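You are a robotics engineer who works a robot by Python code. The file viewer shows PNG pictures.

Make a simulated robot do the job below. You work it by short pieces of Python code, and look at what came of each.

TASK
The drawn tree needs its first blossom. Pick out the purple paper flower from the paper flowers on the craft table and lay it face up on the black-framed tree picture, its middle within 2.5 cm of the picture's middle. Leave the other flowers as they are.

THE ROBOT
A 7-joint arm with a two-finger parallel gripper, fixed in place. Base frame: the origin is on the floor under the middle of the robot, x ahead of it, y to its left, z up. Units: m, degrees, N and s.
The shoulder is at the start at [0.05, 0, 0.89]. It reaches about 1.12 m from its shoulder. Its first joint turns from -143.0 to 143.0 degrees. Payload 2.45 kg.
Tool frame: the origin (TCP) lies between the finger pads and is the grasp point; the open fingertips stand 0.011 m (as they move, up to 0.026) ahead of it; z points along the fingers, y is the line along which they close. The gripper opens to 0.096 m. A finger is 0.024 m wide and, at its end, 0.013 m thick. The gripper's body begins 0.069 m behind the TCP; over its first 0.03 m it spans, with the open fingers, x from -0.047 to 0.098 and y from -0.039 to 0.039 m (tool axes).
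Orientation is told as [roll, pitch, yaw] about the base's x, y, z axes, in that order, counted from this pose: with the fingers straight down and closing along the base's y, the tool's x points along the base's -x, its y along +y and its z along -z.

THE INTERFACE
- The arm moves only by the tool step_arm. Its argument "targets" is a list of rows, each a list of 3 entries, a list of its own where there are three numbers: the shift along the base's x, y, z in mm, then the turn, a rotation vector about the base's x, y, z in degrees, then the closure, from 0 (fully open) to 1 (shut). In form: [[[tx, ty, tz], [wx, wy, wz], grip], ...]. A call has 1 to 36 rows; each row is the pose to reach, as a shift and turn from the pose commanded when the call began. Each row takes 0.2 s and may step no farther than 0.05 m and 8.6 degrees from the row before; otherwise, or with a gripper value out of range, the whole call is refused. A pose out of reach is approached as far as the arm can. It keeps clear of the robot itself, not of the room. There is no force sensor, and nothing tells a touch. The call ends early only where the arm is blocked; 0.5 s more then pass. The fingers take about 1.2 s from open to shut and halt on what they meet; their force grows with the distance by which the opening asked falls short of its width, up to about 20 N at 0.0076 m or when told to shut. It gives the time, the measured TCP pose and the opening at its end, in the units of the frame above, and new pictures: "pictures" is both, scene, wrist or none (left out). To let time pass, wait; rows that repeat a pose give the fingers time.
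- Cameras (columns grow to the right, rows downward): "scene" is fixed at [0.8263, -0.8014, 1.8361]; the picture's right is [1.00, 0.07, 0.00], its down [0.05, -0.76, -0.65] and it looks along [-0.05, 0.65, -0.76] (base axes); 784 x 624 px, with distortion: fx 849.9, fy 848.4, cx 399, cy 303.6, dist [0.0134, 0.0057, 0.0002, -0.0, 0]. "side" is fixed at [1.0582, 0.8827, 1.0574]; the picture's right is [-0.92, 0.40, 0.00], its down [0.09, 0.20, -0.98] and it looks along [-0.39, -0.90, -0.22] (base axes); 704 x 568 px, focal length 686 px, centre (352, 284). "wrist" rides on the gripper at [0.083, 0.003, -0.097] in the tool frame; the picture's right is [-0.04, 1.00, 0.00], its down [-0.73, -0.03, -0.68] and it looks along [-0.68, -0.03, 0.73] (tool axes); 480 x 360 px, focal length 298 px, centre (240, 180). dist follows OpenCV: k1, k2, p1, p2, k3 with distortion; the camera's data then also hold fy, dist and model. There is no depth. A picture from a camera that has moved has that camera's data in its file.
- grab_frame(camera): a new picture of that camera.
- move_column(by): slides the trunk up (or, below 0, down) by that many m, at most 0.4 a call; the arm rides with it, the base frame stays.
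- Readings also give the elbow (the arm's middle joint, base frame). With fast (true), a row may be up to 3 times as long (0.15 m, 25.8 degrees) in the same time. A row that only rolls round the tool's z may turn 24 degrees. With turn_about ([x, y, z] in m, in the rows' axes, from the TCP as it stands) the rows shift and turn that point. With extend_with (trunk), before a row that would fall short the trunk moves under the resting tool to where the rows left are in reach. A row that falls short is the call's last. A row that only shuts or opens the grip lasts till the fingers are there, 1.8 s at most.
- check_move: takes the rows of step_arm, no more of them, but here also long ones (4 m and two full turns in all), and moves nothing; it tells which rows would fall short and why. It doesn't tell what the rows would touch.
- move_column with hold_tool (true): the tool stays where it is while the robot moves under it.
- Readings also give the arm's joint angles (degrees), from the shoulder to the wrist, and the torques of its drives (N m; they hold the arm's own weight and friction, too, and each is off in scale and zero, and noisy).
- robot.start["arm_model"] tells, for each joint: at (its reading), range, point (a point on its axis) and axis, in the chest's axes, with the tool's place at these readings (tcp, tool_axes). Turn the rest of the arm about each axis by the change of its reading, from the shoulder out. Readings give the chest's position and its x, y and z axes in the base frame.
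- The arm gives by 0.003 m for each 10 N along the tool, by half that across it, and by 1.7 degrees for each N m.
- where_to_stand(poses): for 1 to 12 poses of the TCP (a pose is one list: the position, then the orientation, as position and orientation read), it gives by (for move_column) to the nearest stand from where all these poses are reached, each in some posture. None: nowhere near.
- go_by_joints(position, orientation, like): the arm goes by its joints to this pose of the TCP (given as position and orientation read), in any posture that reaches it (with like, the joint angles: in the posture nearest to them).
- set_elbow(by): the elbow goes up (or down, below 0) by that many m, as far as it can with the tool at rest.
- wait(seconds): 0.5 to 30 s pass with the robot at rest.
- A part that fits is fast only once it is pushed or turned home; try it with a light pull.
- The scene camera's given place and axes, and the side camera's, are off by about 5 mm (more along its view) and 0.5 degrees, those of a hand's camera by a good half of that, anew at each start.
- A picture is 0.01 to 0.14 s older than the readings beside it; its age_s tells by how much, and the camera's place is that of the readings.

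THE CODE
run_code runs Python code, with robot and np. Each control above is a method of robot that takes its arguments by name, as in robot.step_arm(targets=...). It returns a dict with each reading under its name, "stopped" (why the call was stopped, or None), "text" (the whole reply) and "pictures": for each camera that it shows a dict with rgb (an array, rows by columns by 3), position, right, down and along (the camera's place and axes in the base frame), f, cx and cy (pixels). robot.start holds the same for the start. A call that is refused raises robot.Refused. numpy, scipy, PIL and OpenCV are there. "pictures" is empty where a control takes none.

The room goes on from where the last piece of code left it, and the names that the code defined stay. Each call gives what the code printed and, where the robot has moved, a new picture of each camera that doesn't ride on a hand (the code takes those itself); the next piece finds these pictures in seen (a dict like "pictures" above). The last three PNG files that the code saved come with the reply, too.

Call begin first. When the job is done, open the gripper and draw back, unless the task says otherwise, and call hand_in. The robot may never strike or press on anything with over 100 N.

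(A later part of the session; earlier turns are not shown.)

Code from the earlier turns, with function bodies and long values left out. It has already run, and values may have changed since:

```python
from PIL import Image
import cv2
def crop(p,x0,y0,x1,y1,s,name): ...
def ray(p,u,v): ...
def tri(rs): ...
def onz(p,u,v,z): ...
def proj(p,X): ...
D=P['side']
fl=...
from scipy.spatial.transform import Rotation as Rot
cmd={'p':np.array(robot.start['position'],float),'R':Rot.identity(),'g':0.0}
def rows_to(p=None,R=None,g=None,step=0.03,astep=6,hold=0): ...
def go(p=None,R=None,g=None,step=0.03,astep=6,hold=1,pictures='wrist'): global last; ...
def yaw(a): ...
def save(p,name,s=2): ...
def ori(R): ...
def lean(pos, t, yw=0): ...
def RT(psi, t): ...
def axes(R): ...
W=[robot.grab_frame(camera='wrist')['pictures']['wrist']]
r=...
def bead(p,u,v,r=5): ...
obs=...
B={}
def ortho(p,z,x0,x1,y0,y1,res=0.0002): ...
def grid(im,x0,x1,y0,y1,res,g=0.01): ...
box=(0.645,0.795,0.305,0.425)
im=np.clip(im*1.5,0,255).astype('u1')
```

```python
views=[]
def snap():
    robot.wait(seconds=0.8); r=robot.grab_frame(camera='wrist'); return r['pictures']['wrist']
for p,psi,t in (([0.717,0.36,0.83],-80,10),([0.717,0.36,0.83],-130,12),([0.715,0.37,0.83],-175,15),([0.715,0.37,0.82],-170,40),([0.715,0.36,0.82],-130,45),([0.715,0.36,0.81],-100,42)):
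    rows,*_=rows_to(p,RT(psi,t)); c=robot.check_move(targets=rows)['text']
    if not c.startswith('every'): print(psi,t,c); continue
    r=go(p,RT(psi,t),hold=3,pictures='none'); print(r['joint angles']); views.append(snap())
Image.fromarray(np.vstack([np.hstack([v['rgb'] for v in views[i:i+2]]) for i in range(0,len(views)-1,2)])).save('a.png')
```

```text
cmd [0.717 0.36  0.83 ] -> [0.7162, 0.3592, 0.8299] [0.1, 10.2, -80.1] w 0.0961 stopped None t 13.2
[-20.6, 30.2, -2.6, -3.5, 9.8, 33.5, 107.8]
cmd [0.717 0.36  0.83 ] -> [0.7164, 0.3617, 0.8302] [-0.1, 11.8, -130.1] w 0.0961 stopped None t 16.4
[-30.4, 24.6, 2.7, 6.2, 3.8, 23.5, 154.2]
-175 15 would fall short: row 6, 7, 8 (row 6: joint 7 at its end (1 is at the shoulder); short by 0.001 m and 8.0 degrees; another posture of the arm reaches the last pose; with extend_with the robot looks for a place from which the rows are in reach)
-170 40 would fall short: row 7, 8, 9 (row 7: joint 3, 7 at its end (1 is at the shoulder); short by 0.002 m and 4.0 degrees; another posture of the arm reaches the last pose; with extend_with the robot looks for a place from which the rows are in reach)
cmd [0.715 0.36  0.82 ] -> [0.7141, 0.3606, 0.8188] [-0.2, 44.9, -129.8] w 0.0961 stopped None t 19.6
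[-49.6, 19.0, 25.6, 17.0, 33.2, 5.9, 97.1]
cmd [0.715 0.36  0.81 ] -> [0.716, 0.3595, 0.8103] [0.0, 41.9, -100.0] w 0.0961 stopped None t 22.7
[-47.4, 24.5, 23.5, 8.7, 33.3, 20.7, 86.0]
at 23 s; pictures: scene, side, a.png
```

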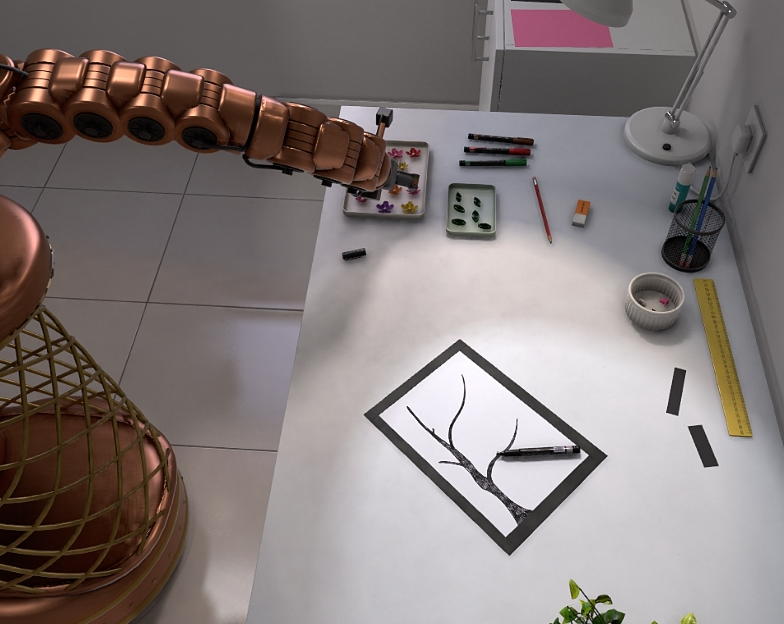

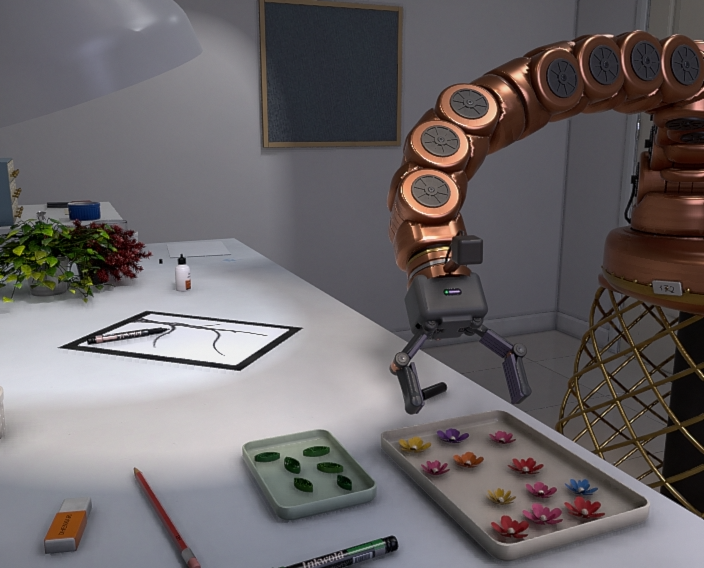

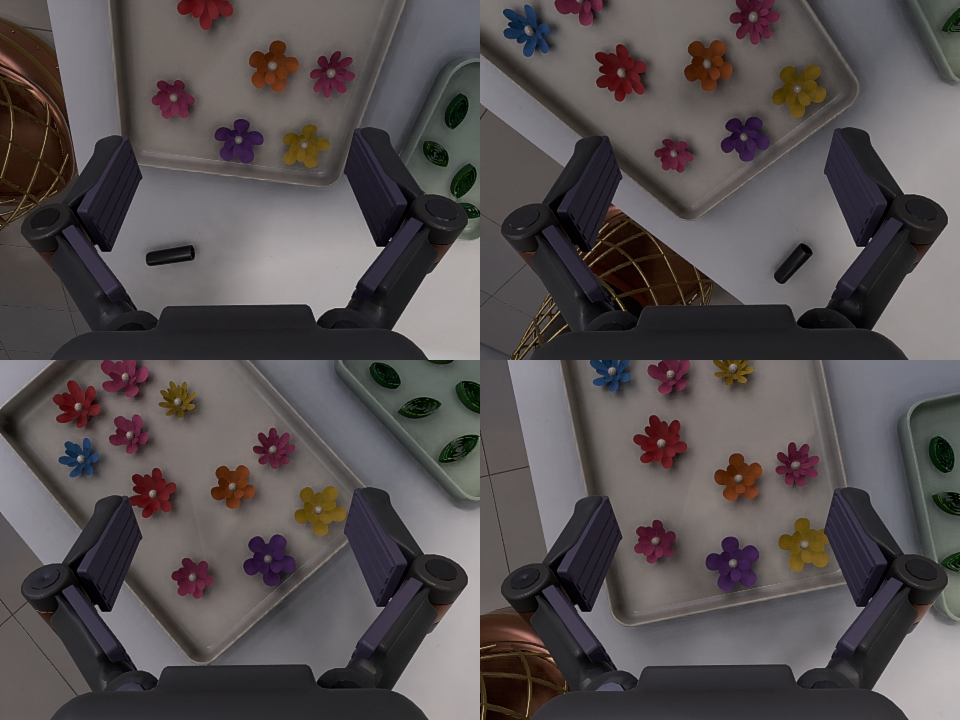

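```python
from scipy.optimize import least_squares
ALL=W+views
B['redmid']=np.array([0.6885,0.4195,0.7555])
names=list(B)
def detect(p,X):
    u,v=proj(p,X)
    if not(8<u<472 and 8<v<352): return None
    for _ in range(3): u,v=bead(p,u,v,4)
    c=p['rgb'][int(round(v)),int(round(u))].astype(float)
    ring=np.array([p['rgb'][int(round(v+7*np.sin(a))),int(round(u+7*np.cos(a)))] for a in np.arange(0,6.28,.5)]).astype(float)
    if c.min()<90 or np.median(ring.max(1)-ring.min(1))<25: return None
    return u,v
O=[]
for i,p in enumerate(ALL):
    for j,k in enumerate(names):
        try: d=detect(p,B[k])
        except Exception as e: d=None
        if d: O.append((i,j,*d))
print(len(O))
def corr(p,c):
    M=np.stack([p['right'],p['down'],p['along']],1); M2=M@Rot.from_rotvec(c[3:6]).as_matrix()
    q=dict(p); q['position']=p['position']+M@c[:3]; q['right'],q['down'],q['along']=M2.T; return q
def res(x):
    c=x[:6];X=x[6:].reshape(-1,3); cams=[corr(p,c) for p in ALL]
    r=[(proj(cams[i],X[j])-(u,v))/0.7 for i,j,u,v in O]
    return np.concatenate(r+[c[:3]/0.003,c[3:]/np.radians(0.3)])
x0=np.concatenate([np.zeros(6)]+[B[k] for k in names])
s=least_squares(res,x0,x_scale=0.001,loss='soft_l1'); C=s.x[:6]
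cov=np.linalg.inv(s.jac.T@s.jac); sd=np.sqrt(np.diag(cov))
print(C[:3]*1000,np.degrees(C[3:]),sd[:3]*1000,np.degrees(sd[3:6]))
B2={k:s.x[6+3*j:9+3*j] for j,k in enumerate(names)};print(B2,sd[6:9])
e=res(s.x)[:-6].reshape(-1,2)*0.7
for i in range(len(ALL)): print(i,e[[o[0]==i for o in O]].mean(0),e[[o[0]==i for o in O]].std(0))
```

```text
45
[-0.3566  1.7133 -2.9084] [ 0.2662  0.0841 -0.3639] [0.7715 0.8678 0.6993] [0.2348 0.2172 0.2366]
{'purple': array([0.7164, 0.3396, 0.758 ]), 'orange': array([0.73  , 0.3899, 0.7577]), 'pinkR': array([0.7656, 0.3908, 0.7578]), 'yellow': array([0.7617, 0.342 , 0.757 ]), 'pinkL': array([0.6719, 0.3624, 0.7579]), 'redmid': array([0.6875, 0.4208, 0.7587])} [0.0004 0.0005 0.0012]
0 [-0.0622 -0.1503] [0.2645 0.179 ]
1 [-0.0313 -1.4132] [0.212  0.1629]
2 [ 0.4286 -0.9398] [0.1502 0.3307]
3 [ 0.8481 -0.0664] [0.1234 0.159 ]
4 [-0.7066  1.725 ] [0.3611 0.221 ]
5 [-0.6787  0.0565] [0.1755 0.2225]
6 [0.9222 0.1208] [0.209  0.1087]
7 [-0.8602  0.9164] [0.2071 0.2453]
at 23 s; pictures: none, as the robot has not moved
```

```python
CA=[corr(p,C) for p in ALL]
# align each view on the beads (small rotation), so that local shapes agree
def align(p,pts):
    ob=[(X,detect(p,X)) for X in pts]; ob=[(X,d) for X,d in ob if d]
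    f=lambda w: np.concatenate([proj(corr(p,np.r_[w[:3],0,0,0]),X)-d for X,d in ob]+[w/0.002*0.3])
    w=least_squares(f,np.zeros(3),x_scale=0.001).x
    return corr(p,np.r_[w,0,0,0])
CA=[align(p,list(B2.values())) for p in CA]
c=B2['purple'];res_=0.0001;bx=(c[0]-.025,c[0]+.025,c[1]-.025,c[1]+.025)
def pm(im):
    im=im.astype(float); return ((im[...,2]-im[...,1])/(im.sum(2)+1)>0.11)
for z in np.arange(0.756,0.771,0.001):
    ext=[]
    for p in CA[1:]:
        m=pm(ortho(p,z,*bx,res=res_)); n,l=cv2.connectedComponents(m.astype('u1')); m=l==np.bincount(l[l>0]).argmax()
        yy,xx=np.nonzero(m); X=xx*res_-.025;Y=.025-yy*res_
        ext.append([ (X*np.cos(a)+Y*np.sin(a)).max() for a in np.radians([15,87,165,235,303])])
    ext=np.array(ext)*1000; print(round(z,3),ext.mean(0).round(1),ext.std(0).round(2))
box=(0.64,0.80,0.30,0.37)
for z,n in ((0.7535,'a'),(0.766,'b')):
    ims=[grid(np.clip(ortho(CA[i],z,*box,res=0.0002)*1.5,0,255).astype('u1'),*box,0.0002) for i in (3,4,6)]
    Image.fromarray(np.vstack(ims)).save(n+'.png')
```

```text
0.756 [16.8 15.2 16.5 18.5 19.1] [0.65 0.55 0.55 0.49 0.42]
0.757 [16.8 15.4 16.4 18.2 18.8] [0.51 0.42 0.42 0.36 0.31]
0.758 [16.8 15.5 16.4 17.9 18.6] [0.36 0.29 0.28 0.21 0.17]
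0.759 [16.8 15.7 16.3 17.6 18.3] [0.22 0.17 0.16 0.12 0.08]
0.76 [16.8 15.8 16.3 17.3 18. ] [0.1  0.11 0.08 0.17 0.09]
0.761 [16.8 15.9 16.2 17.  17.8] [0.13 0.16 0.17 0.28 0.21]
0.762 [16.8 16.1 16.1 16.7 17.5] [0.25 0.28 0.3  0.42 0.34]
0.763 [16.8 16.2 16.1 16.4 17.2] [0.39 0.43 0.42 0.56 0.46]
0.764 [16.8 16.3 16.  16.2 17. ] [0.54 0.53 0.56 0.72 0.57]
0.765 [16.8 16.5 16.  15.9 16.7] [0.69 0.67 0.69 0.86 0.7 ]
0.766 [16.8 16.6 15.9 15.6 16.5] [0.84 0.82 0.83 1.   0.83]
0.767 [16.8 16.7 15.8 15.3 16.2] [0.99 0.96 0.96 1.15 0.95]
0.768 [16.8 16.9 15.8 15.  15.9] [1.13 1.08 1.1  1.3  1.08]
0.769 [16.8 17.  15.7 14.7 15.7] [1.28 1.22 1.24 1.45 1.21]
0.77 [16.8 17.1 15.7 14.4 15.4] [1.43 1.36 1.37 1.59 1.34]
0.771 [16.8 17.3 15.6 14.1 15.1] [1.57 1.48 1.5  1.73 1.45]
at 23 s; pictures: a.png, b.png
```

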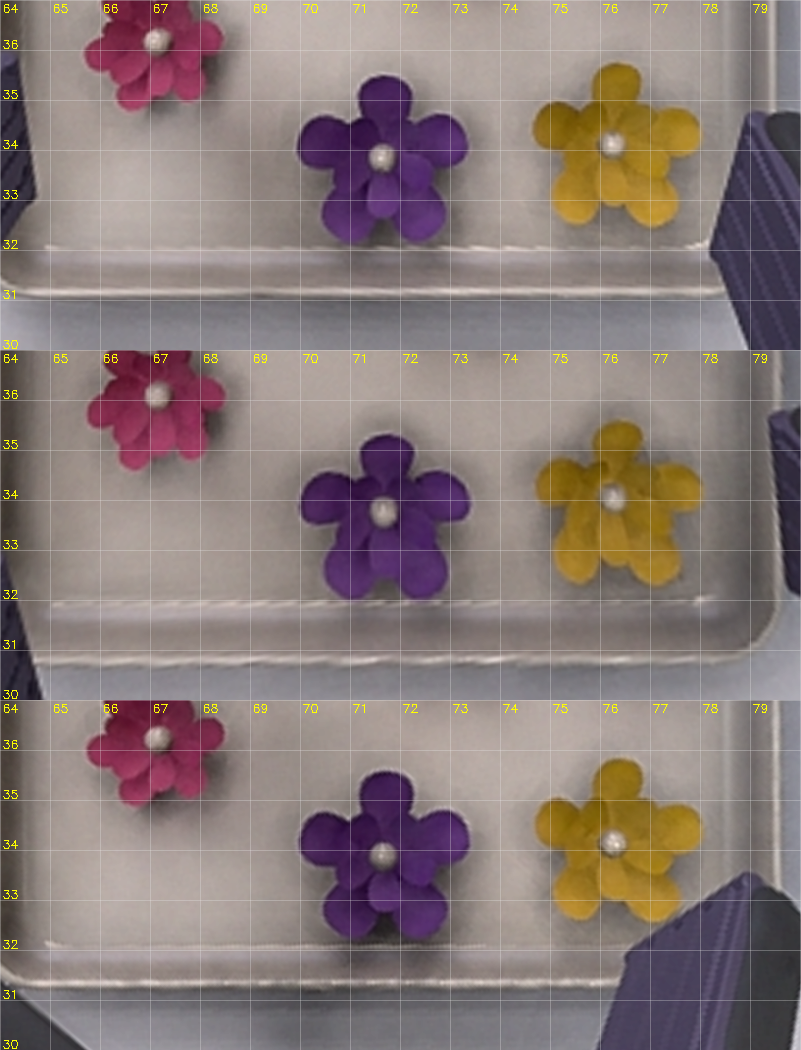

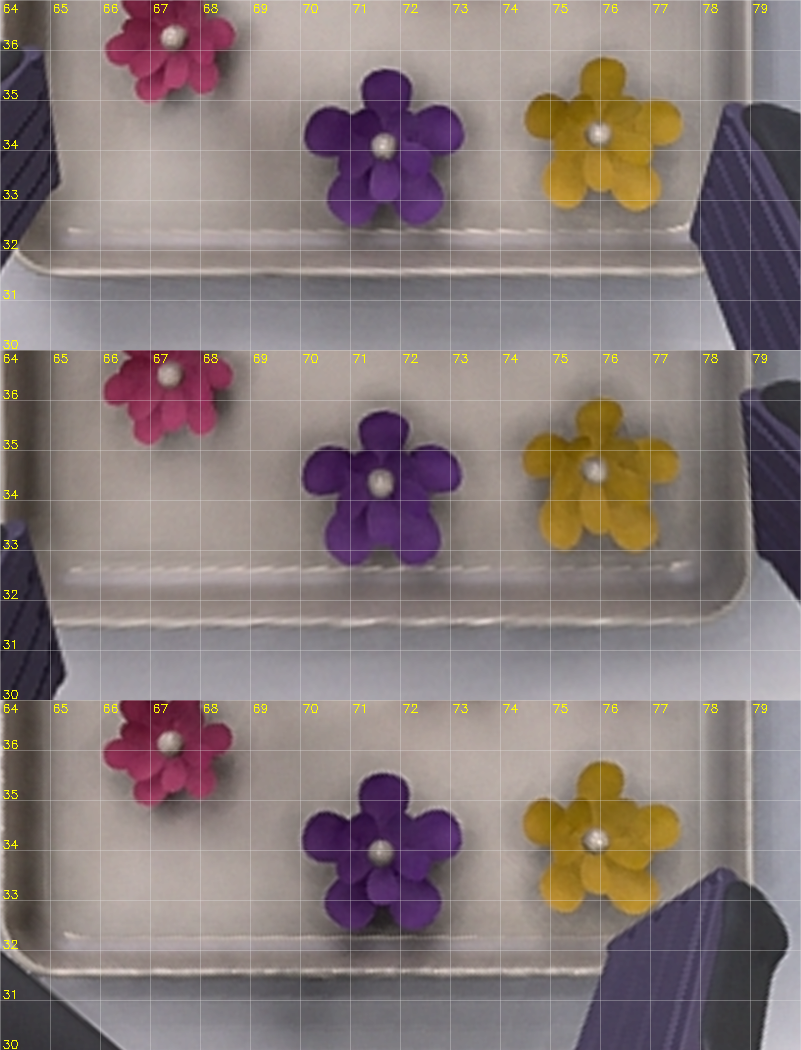

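```python
r=go([0.7115,0.335,0.81],RT(-90,27),hold=2,pictures='none')
r=go(g=0.54,hold=6,pictures='none'); print(r['joint angles'])
def look(name='a.png',box=(160,90,320,230),s=6):
    global w,st,sd_
    robot.wait(seconds=0.6); st=robot.grab_frame(camera='wrist'); w=st['pictures']['wrist']
    q=dict(w);q['rgb']=np.clip(w['rgb']*1.6,0,255).astype('u1');crop(q,*box,s,name)
    sd_=robot.grab_frame(camera='side')['pictures']['side']
    return w
look(); print(st.get('position'),st.get('grip_width'))
q=dict(sd_);q['rgb']=np.clip(sd_['rgb']*1.4,0,255).astype('u1');crop(q,390,340,530,470,7,'b.png')
```

```text
cmd [0.7115 0.335  0.81  ] -> [0.7088, 0.336, 0.8099] [0.1, 27.0, -90.2] w 0.0961 stopped None t 25.4
cmd [0.7115 0.335  0.81  ] -> [0.7091, 0.3355, 0.8095] [0.1, 26.9, -90.2] w 0.0442 stopped None t 27.8
[-46.5, 26.4, 20.3, 4.2, 20.1, 26.4, 92.8]
None None
at 28 s; pictures: scene, side, a.png, b.png
```

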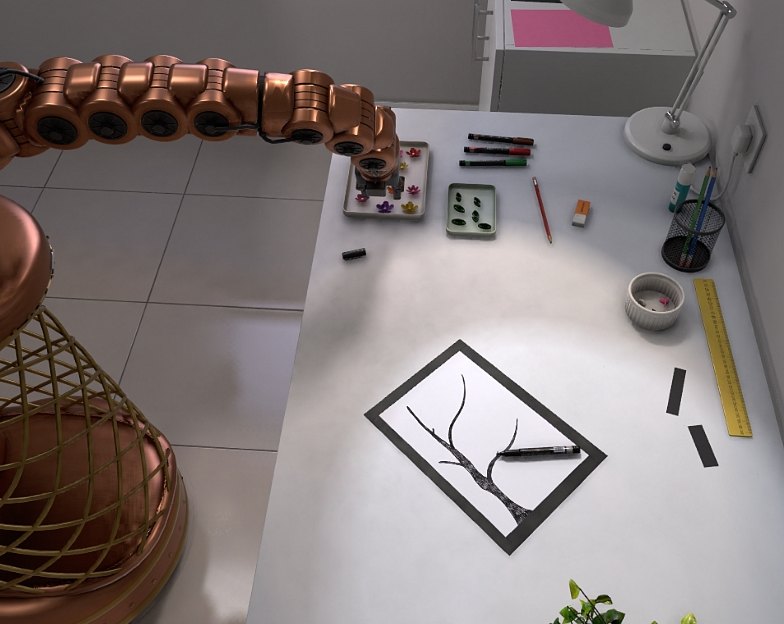

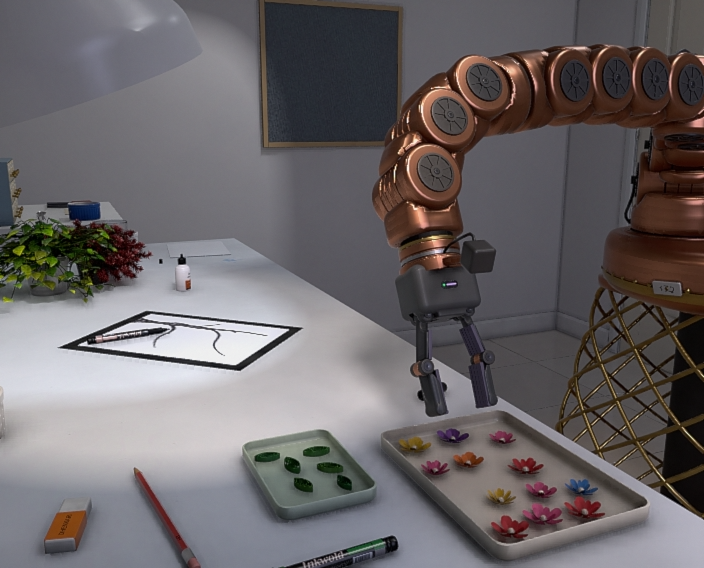

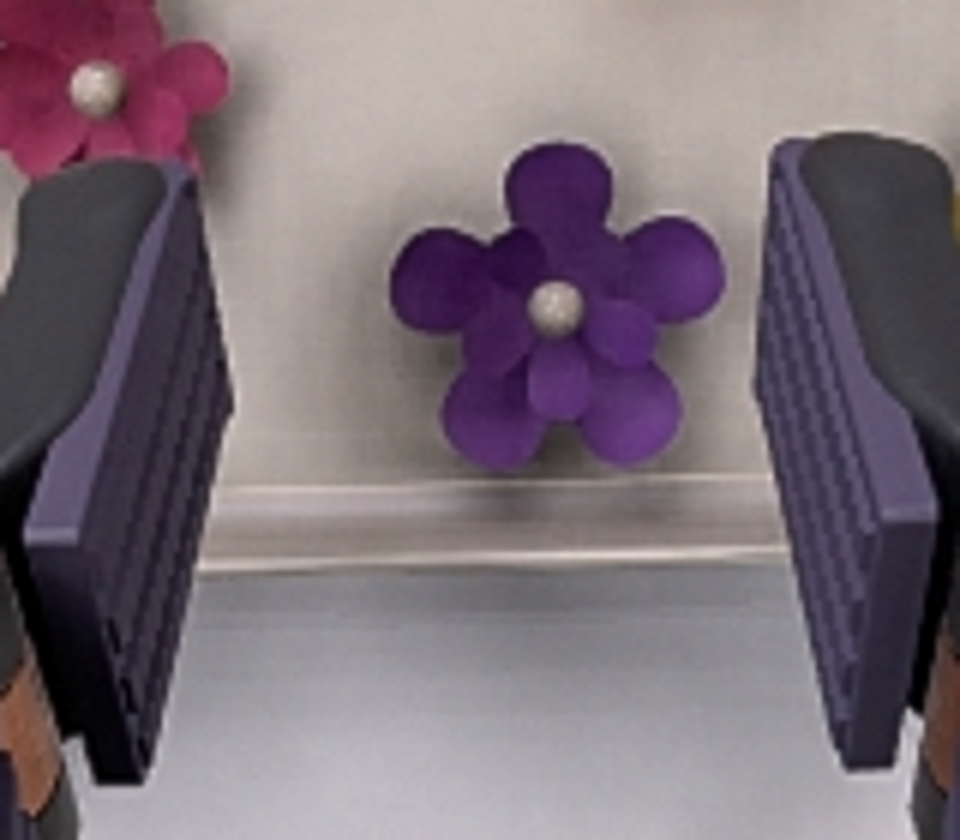

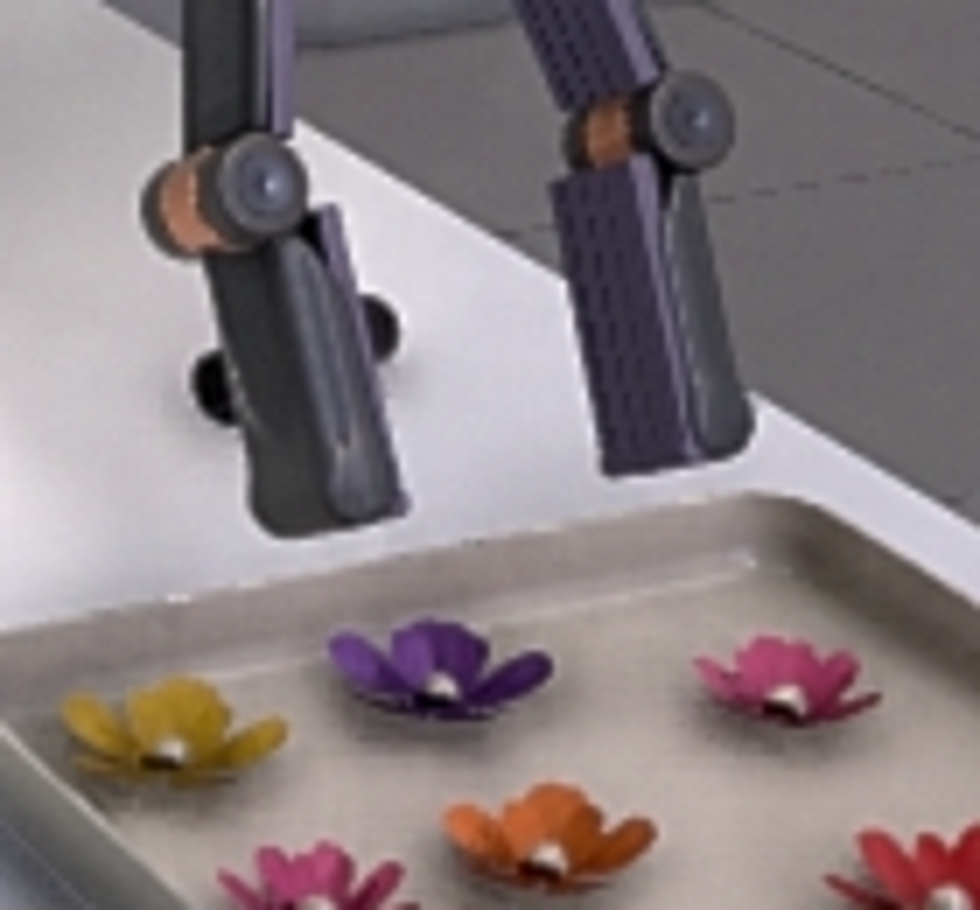

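```python
def toolpose(r): return np.array(r['position']),axes(Rot.from_euler('xyz',r['orientation'],degrees=True))
r=robot.wait(seconds=0.5); tp,TA=toolpose(r); print(tp,r['orientation'])
for nm,pc in (('nom',w),('cal',corr(w,C))):
    for uv,sg in (((197,172),-1),((234,408),-1),((772,150),1),((754,385),1)):
        o,d=ray(pc,160+uv[0]/6-.5,90+uv[1]/6-.5); o=TA.T@(o-tp); d=TA.T@d
        X=o+d*(sg*0.0221-o[1])/d[1]; print(nm,X*1000,tp+TA@X)
# side camera shifted so that the beads agree
def fitcam(p,pairs):
    f=lambda c: np.concatenate([(proj(corr(p,c),X)-uv)/0.5 for X,uv in pairs]+[c[:3]/0.005,c[3:]/np.radians(0.5)])
    s=least_squares(f,np.zeros(6),x_scale=0.001); print(s.x,np.round(s.fun[:-6]*.5,1)); return s.x
CD=fitcam(D,[(B2[k],np.array([370+fl[k][1][0]/4-.5,395+fl[k][1][1]/4-.5])) for k in B2])
Dc=corr(D,CD)
wa=align(corr(w,C),list(B2.values()))
for a,b in (((234,408),(603,476)),((197,172),(692,462)),((772,150),(409,508))):
    X,e=tri([ray(wa,160+a[0]/6-.5,90+a[1]/6-.5),ray(Dc,390+b[0]/7-.5,340+b[1]/7-.5)]); print(X,e,TA.T@(X-tp)*1000)
```

```text
[0.7091 0.3355 0.8095] [0.1, 26.9, -90.2]
nom [  3.4558 -22.1     35.0155] [0.6871 0.3545 0.7798]
nom [-20.9357 -22.1     33.8464] [0.687  0.3322 0.7698]
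nom [18.8716 22.1     9.4645] [0.7313 0.3565 0.8096]
nom [-0.7131 22.1     9.0503] [0.7312 0.3389 0.8011]
cal [  5.4694 -22.1     30.6319] [0.6871 0.3543 0.7846]
cal [-19.1997 -22.1     30.2653] [0.687  0.3322 0.7738]
cal [19.118  22.1     8.3745] [0.7313 0.3562 0.8107]
cal [-0.2597 22.1     7.3348] [0.7312 0.3385 0.8029]
[-0.002  -0.0009 -0.007  -0.0021 -0.0053 -0.0117] [-0.2 -0.3 -0.2  0.5  0.2  0.1 -0.5  0.2  0.5  0.1  0.2 -0.6]
[0.6877 0.3353 0.7844] [0.0004, 0.0004] [-11.5566 -21.4801  22.2322]
[0.6875 0.3563 0.7947] [0.0007, 0.0007] [ 11.7463 -21.7475  22.5564]
[0.7328 0.3562 0.7949] [0.0001, 0.0001] [11.9449 23.5523 22.4789]
at 29 s; pictures: scene, side
```

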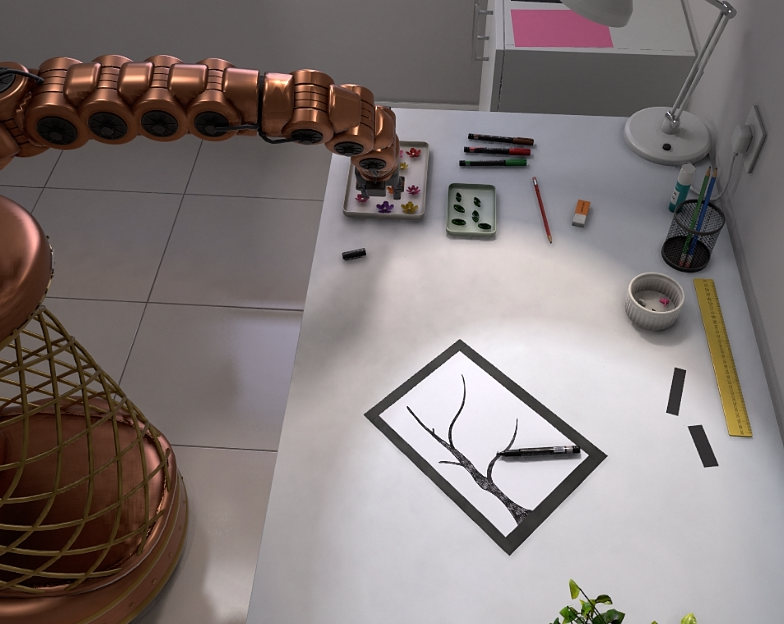

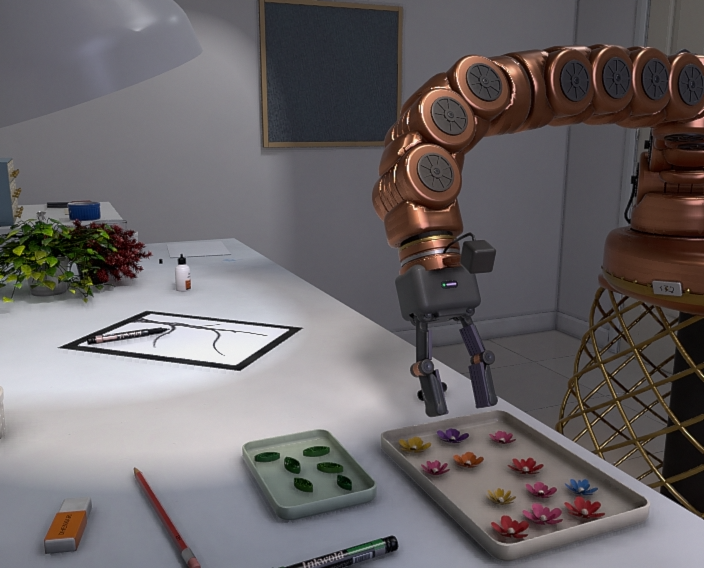

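```python
def servo(target,n=3,tol=0.0005,step=0.005,off=None):
    target=np.array(target,float)
    r=robot.wait(seconds=0.5)
    for i in range(n):
        e=target-np.array(r['position'])
        if np.abs(e).max()<tol: break
        go(cmd['p']+e*(1 if i==0 else 0.8),step=step,hold=2,pictures='none'); r=robot.wait(seconds=0.5)
    print('at',r['position'],r['orientation'],r['grip_width'],r['joint torques']); return r
def sidecrop(name='b.png',box=(390,370,530,470),s=7):
    q=dict(sd_);q['rgb']=np.clip(sd_['rgb']*1.4,0,255).astype('u1');crop(q,*box,s,name)
r=servo([0.709,0.3295,0.793])
look(box=(150,90,350,230),s=5); sidecrop()
```

```text
cmd [0.7114 0.329  0.7935] -> [0.7115, 0.33, 0.7936] [0.0, 26.9, -90.2] w 0.0442 stopped None t 30.7
cmd [0.7094 0.3285 0.7928] -> [0.7105, 0.3294, 0.7923] [0.2, 27.1, -90.1] w 0.0442 stopped None t 31.9
cmd [0.7082 0.3286 0.7934] -> [0.7078, 0.3296, 0.7939] [0.0, 26.9, -90.1] w 0.0442 stopped None t 33.1
at [0.7077, 0.3297, 0.7938] [0.0, 26.9, -90.1] 0.0442 [0.59, -16.73, -2.02, -4.36, 1.38, -0.01, 0.05]
at 34 s; pictures: scene, side, a.png, b.png
```

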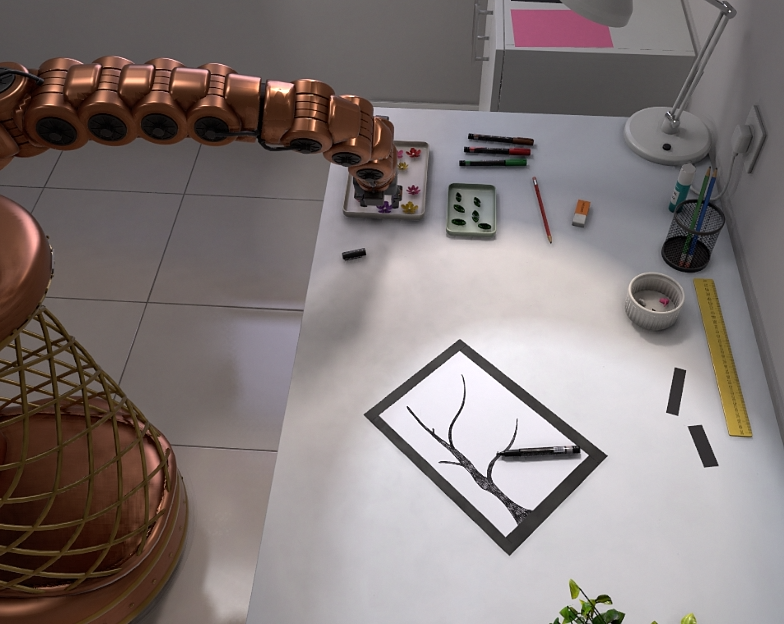

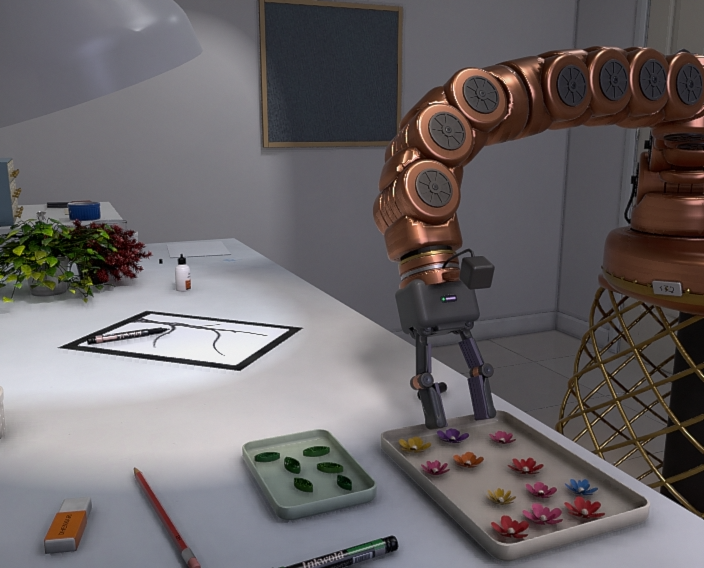

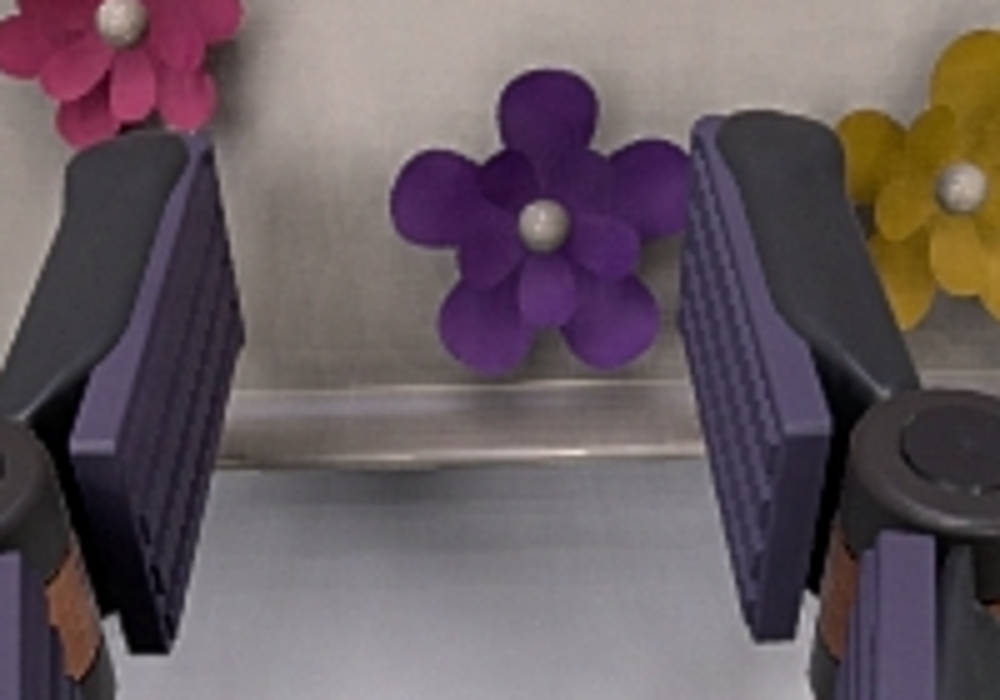

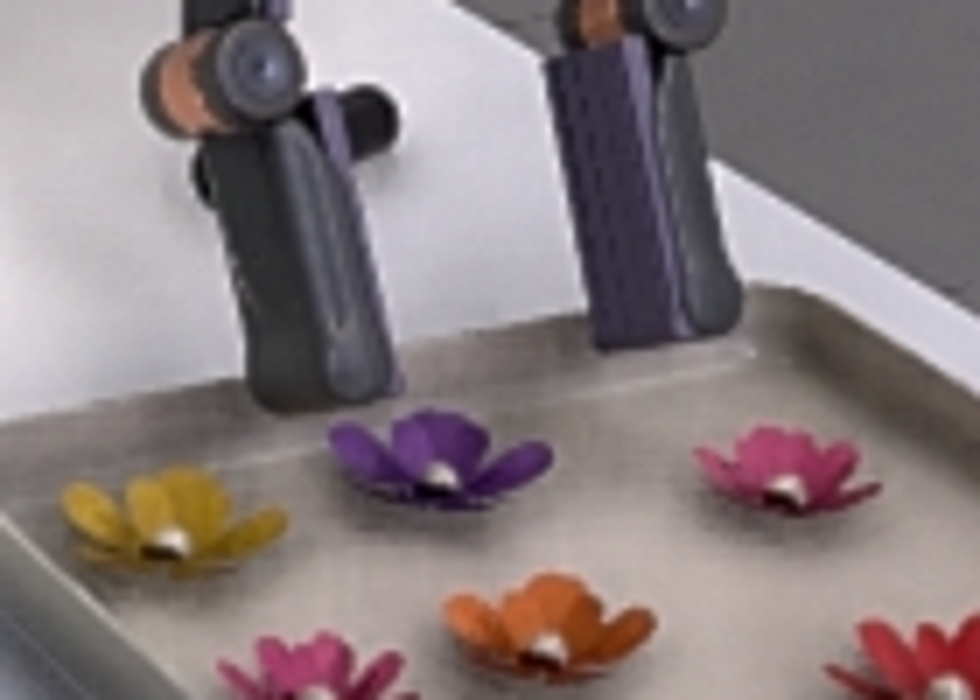

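```python
def camM(p): return np.stack([p['right'],p['down'],p['along']],1)
# finger corners (44 mm opening) in the camera's frame
FP={}
for k,a,X in (('L_lo',(234,408),[0.6877,0.3353,0.7844]),('L_hi',(197,172),[0.6875,0.3563,0.7947]),('R_hi',(772,150),[0.7325,0.3562,0.7949]),('R_lo',(754,385),[0.7325,0.3353,0.7844])):
    o,d=ray(wa,160+a[0]/6-.5,90+a[1]/6-.5); X=o+d*((np.array(X)-o)@d); FP[k]=camM(wa).T@(X-wa['position']); print(k,X)
REF=['orange','pinkR','yellow','pinkL','redmid']
def where(w,purple=True):
    p=align(corr(w,C),[B2[k] for k in REF if k!='zz'])
    print('shift',(p['position']-corr(w,C)['position'])*1000)
    for k,v in FP.items(): print(k,p['position']+camM(p)@v)
    for k in REF+['purple']:
        d=detect(p,B2[k])
        if d: print(k,(onz(p,*d,B2[k][2])-B2[k])[:2]*1000,end='; ')
    print(); return p
where(w)
go(cmd['p']+[0.0017,0,-0.005],step=0.002,hold=2,pictures='none')
look(box=(150,90,350,230),s=5); sidecrop(); where(w); print(robot.wait(seconds=0.5)['position'])
```

```text
L_lo [0.688  0.3351 0.7844]
L_hi [0.688  0.3559 0.7946]
R_hi [0.7327 0.3563 0.7949]
R_lo [0.7329 0.3359 0.7843]
shift [-0.4344 -0.9226  0.1429]
L_lo [0.6849 0.3293 0.7677]
L_hi [0.6849 0.35   0.7779]
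R_hi [0.7296 0.3504 0.7783]
R_lo [0.7298 0.3301 0.7677]
orange [-0.2015  0.0341]; pinkR [-0.0637  0.0246]; yellow [ 0.1421 -0.0195]; pinkL [ 0.1026 -0.0602]; purple [-0.4132  0.0195]; 
cmd [0.7099 0.3286 0.7884] -> [0.7103, 0.3303, 0.7875] [-0.1, 26.9, -90.1] w 0.0442 stopped None t 35.3
shift [ 0.4374  0.8812 -1.3092]
L_lo [0.6869 0.3295 0.762 ]
L_hi [0.687  0.3502 0.7722]
R_hi [0.7316 0.3505 0.7725]
R_lo [0.7318 0.3302 0.7619]
orange [-0.2027  0.1518]; pinkR [ 0.0066 -0.0809]; yellow [ 0.1622 -0.1219]; pinkL [0.0424 0.0116]; purple [-0.1563  0.0671]; 
[0.7103, 0.3303, 0.7876]
at 36 s; pictures: scene, side, a.png, b.png
```

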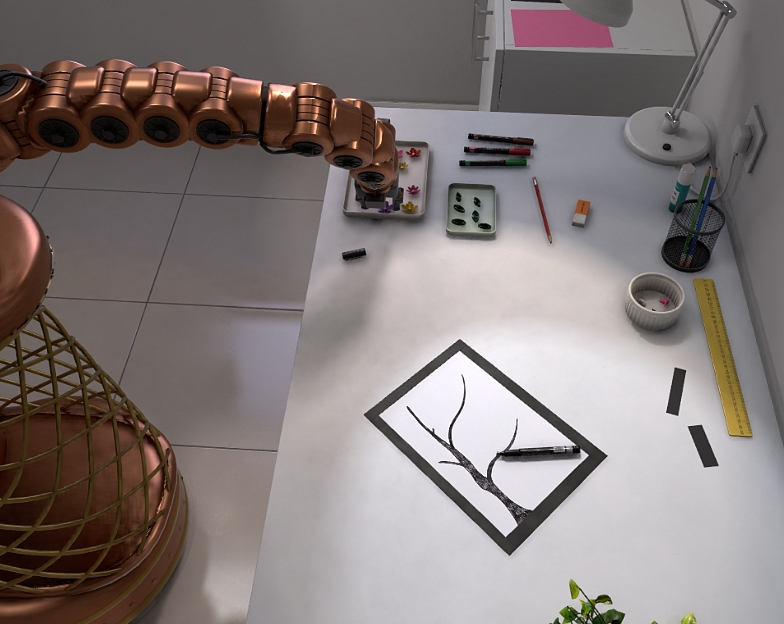

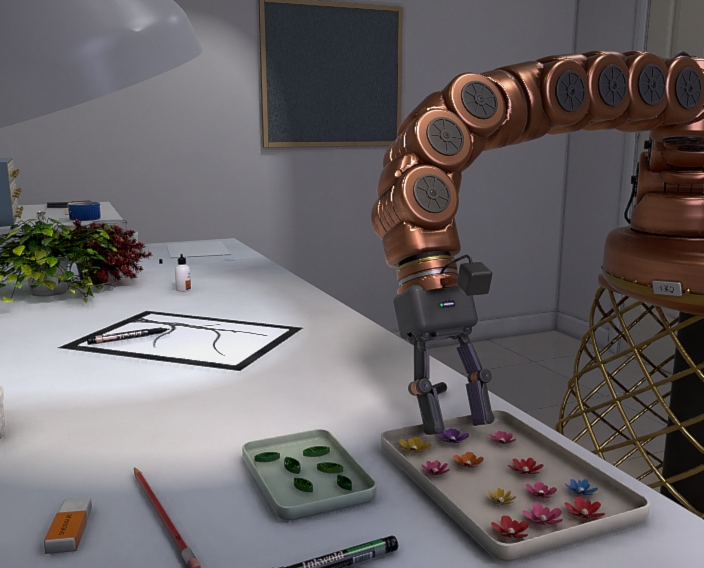

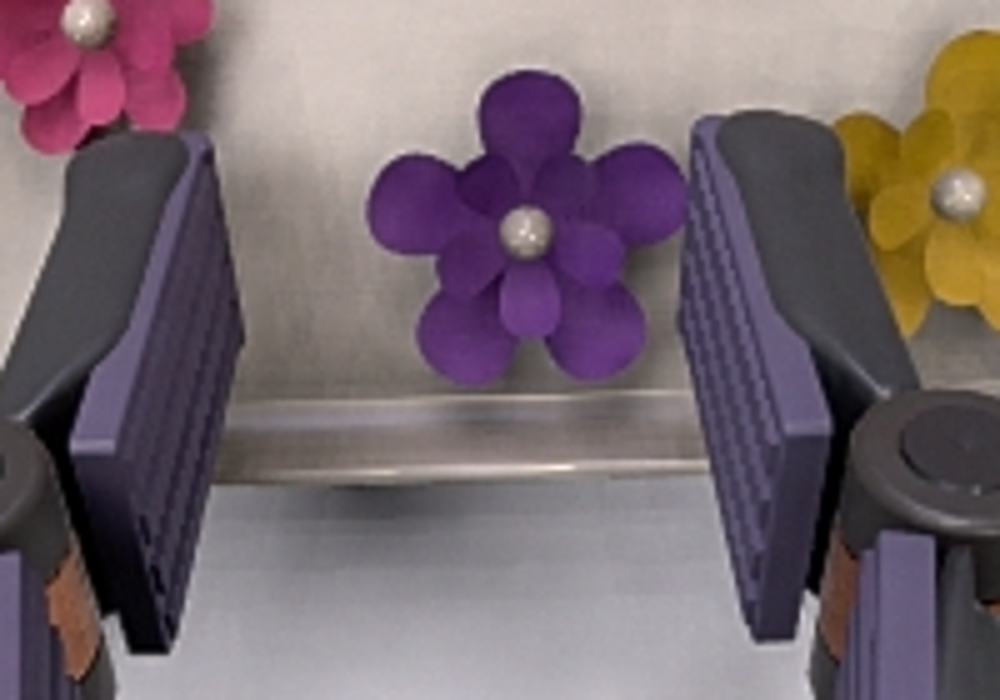

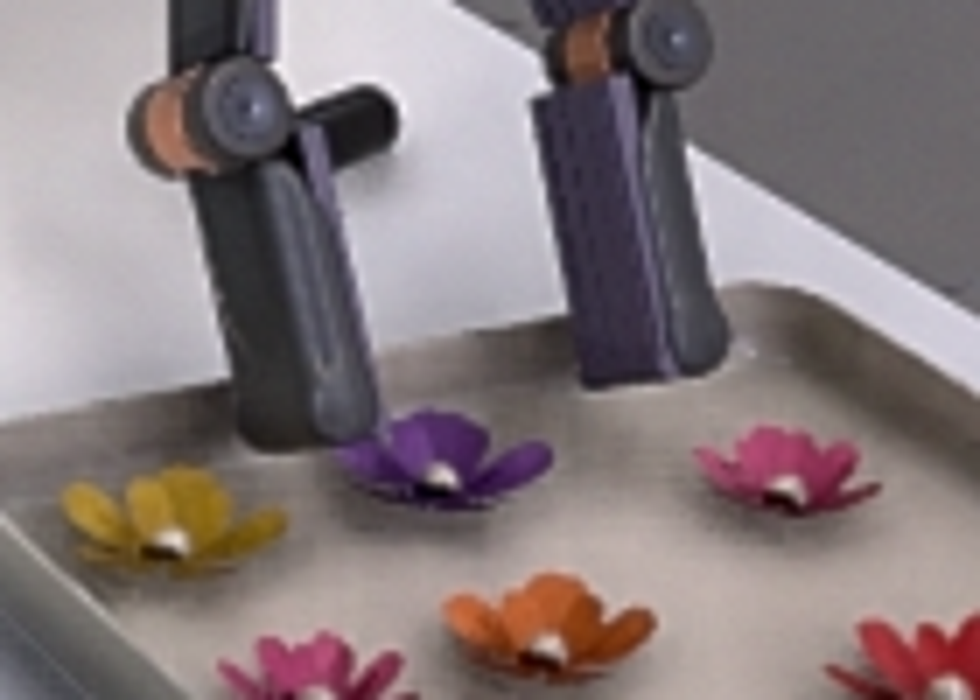

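```python
go(cmd['p']+[0.0007,0,-0.005],step=0.001,hold=2,pictures='none')
look(box=(150,90,350,230),s=5); sidecrop(); where(w); r=robot.wait(seconds=0.5); print(r['position'],r['joint torques'])
```

```text
cmd [0.7106 0.3286 0.7834] -> [0.7091, 0.3291, 0.7838] [0.0, 26.9, -90.1] w 0.0442 stopped None t 38.2
shift [-1.4099  0.0154  0.1683]
L_lo [0.6871 0.3292 0.7579]
L_hi [0.6872 0.35   0.7681]
R_hi [0.7319 0.3503 0.7684]
R_lo [0.732  0.3299 0.7579]
orange [-0.181  -0.0438]; pinkR [ 0.0972 -0.0597]; yellow [0.026  0.0337]; pinkL [0.0393 0.0832]; purple [-0.6532  0.2314]; 
[0.7091, 0.3291, 0.7838] [0.31, -16.91, -1.74, -4.04, 1.38, 0.01, 0.03]
at 39 s; pictures: scene, side, a.png, b.png
```

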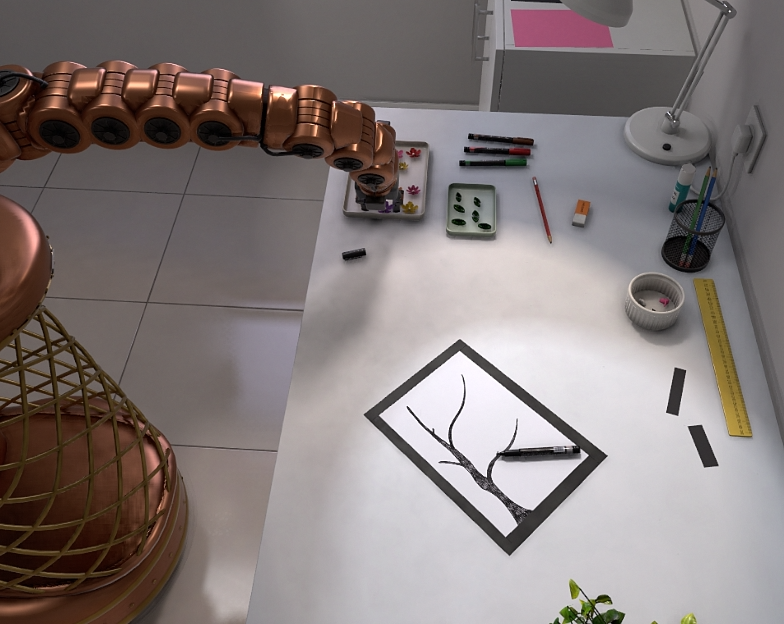

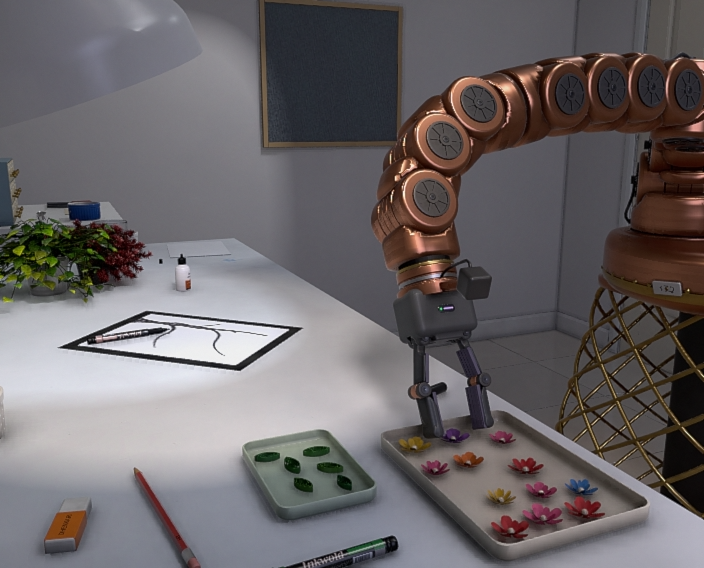

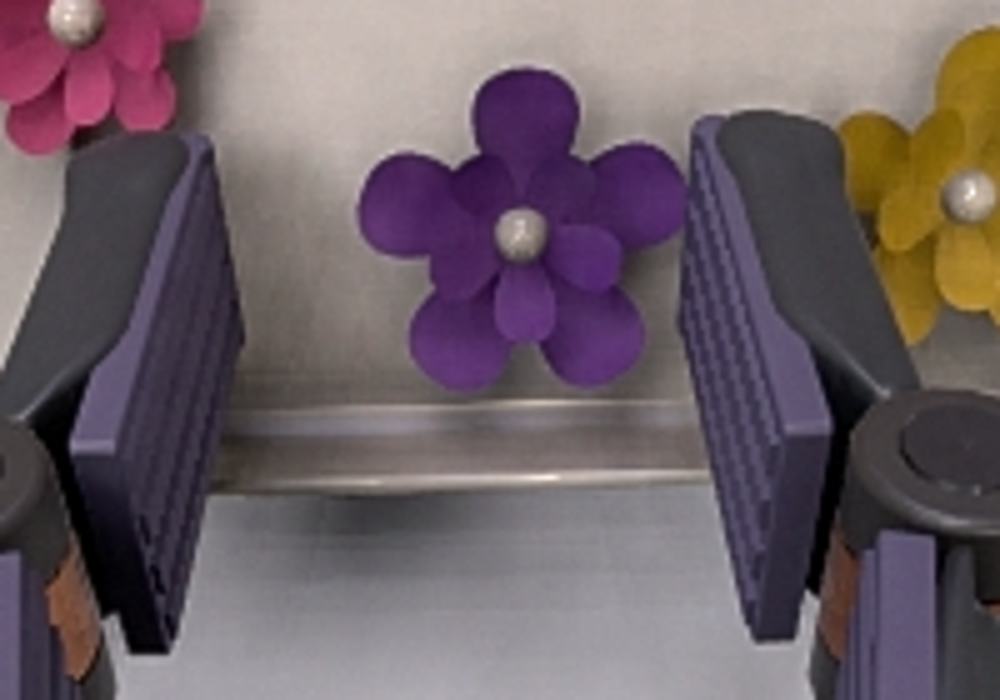

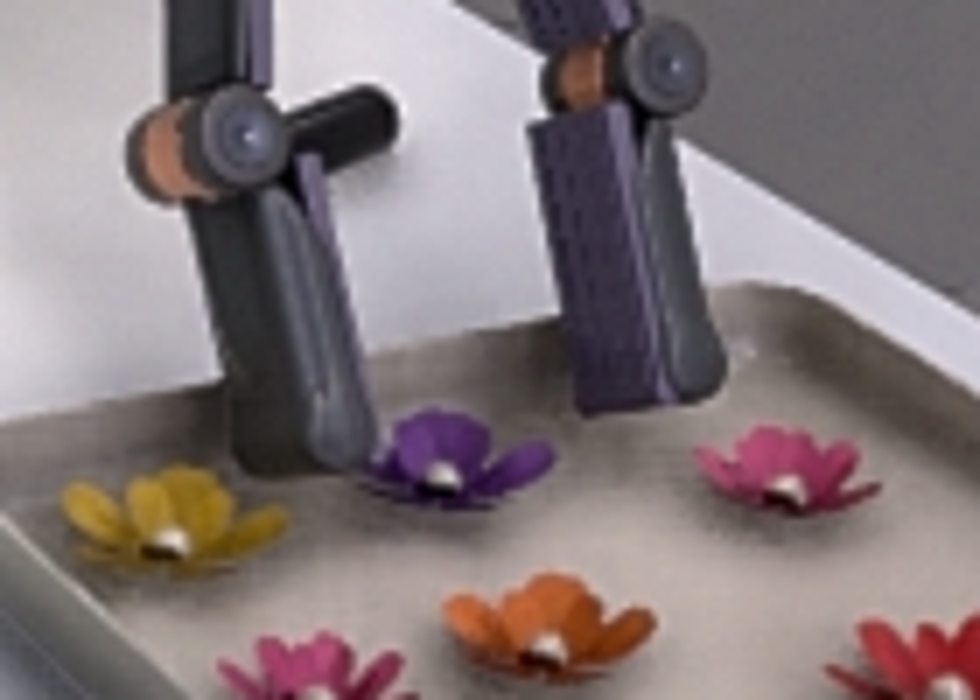

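```python
go(cmd['p']+[-0.0045,0,-0.0008],step=0.001,hold=2,pictures='none')
look(box=(150,90,350,230),s=5); sidecrop(); p=where(w); r=robot.wait(seconds=0.5); print(r['position'],r['joint torques'])
```

```text
cmd [0.7061 0.3286 0.7826] -> [0.7055, 0.3294, 0.7815] [0.2, 26.9, -90.1] w 0.0442 stopped None t 40.7
shift [-0.5671 -0.9736 -1.0472]
L_lo [0.6828 0.3294 0.7562]
L_hi [0.6829 0.3502 0.7664]
R_hi [0.7275 0.3506 0.7668]
R_lo [0.7277 0.3302 0.7562]
orange [-0.1178  0.0479]; pinkR [-0.061   0.0503]; yellow [ 0.0939 -0.0858]; pinkL [ 0.0773 -0.0015]; 
[0.7054, 0.3294, 0.7815] [0.28, -16.62, -1.84, -4.4, 1.38, 0.01, 0.09]
at 42 s; pictures: scene, side, a.png, b.png
```

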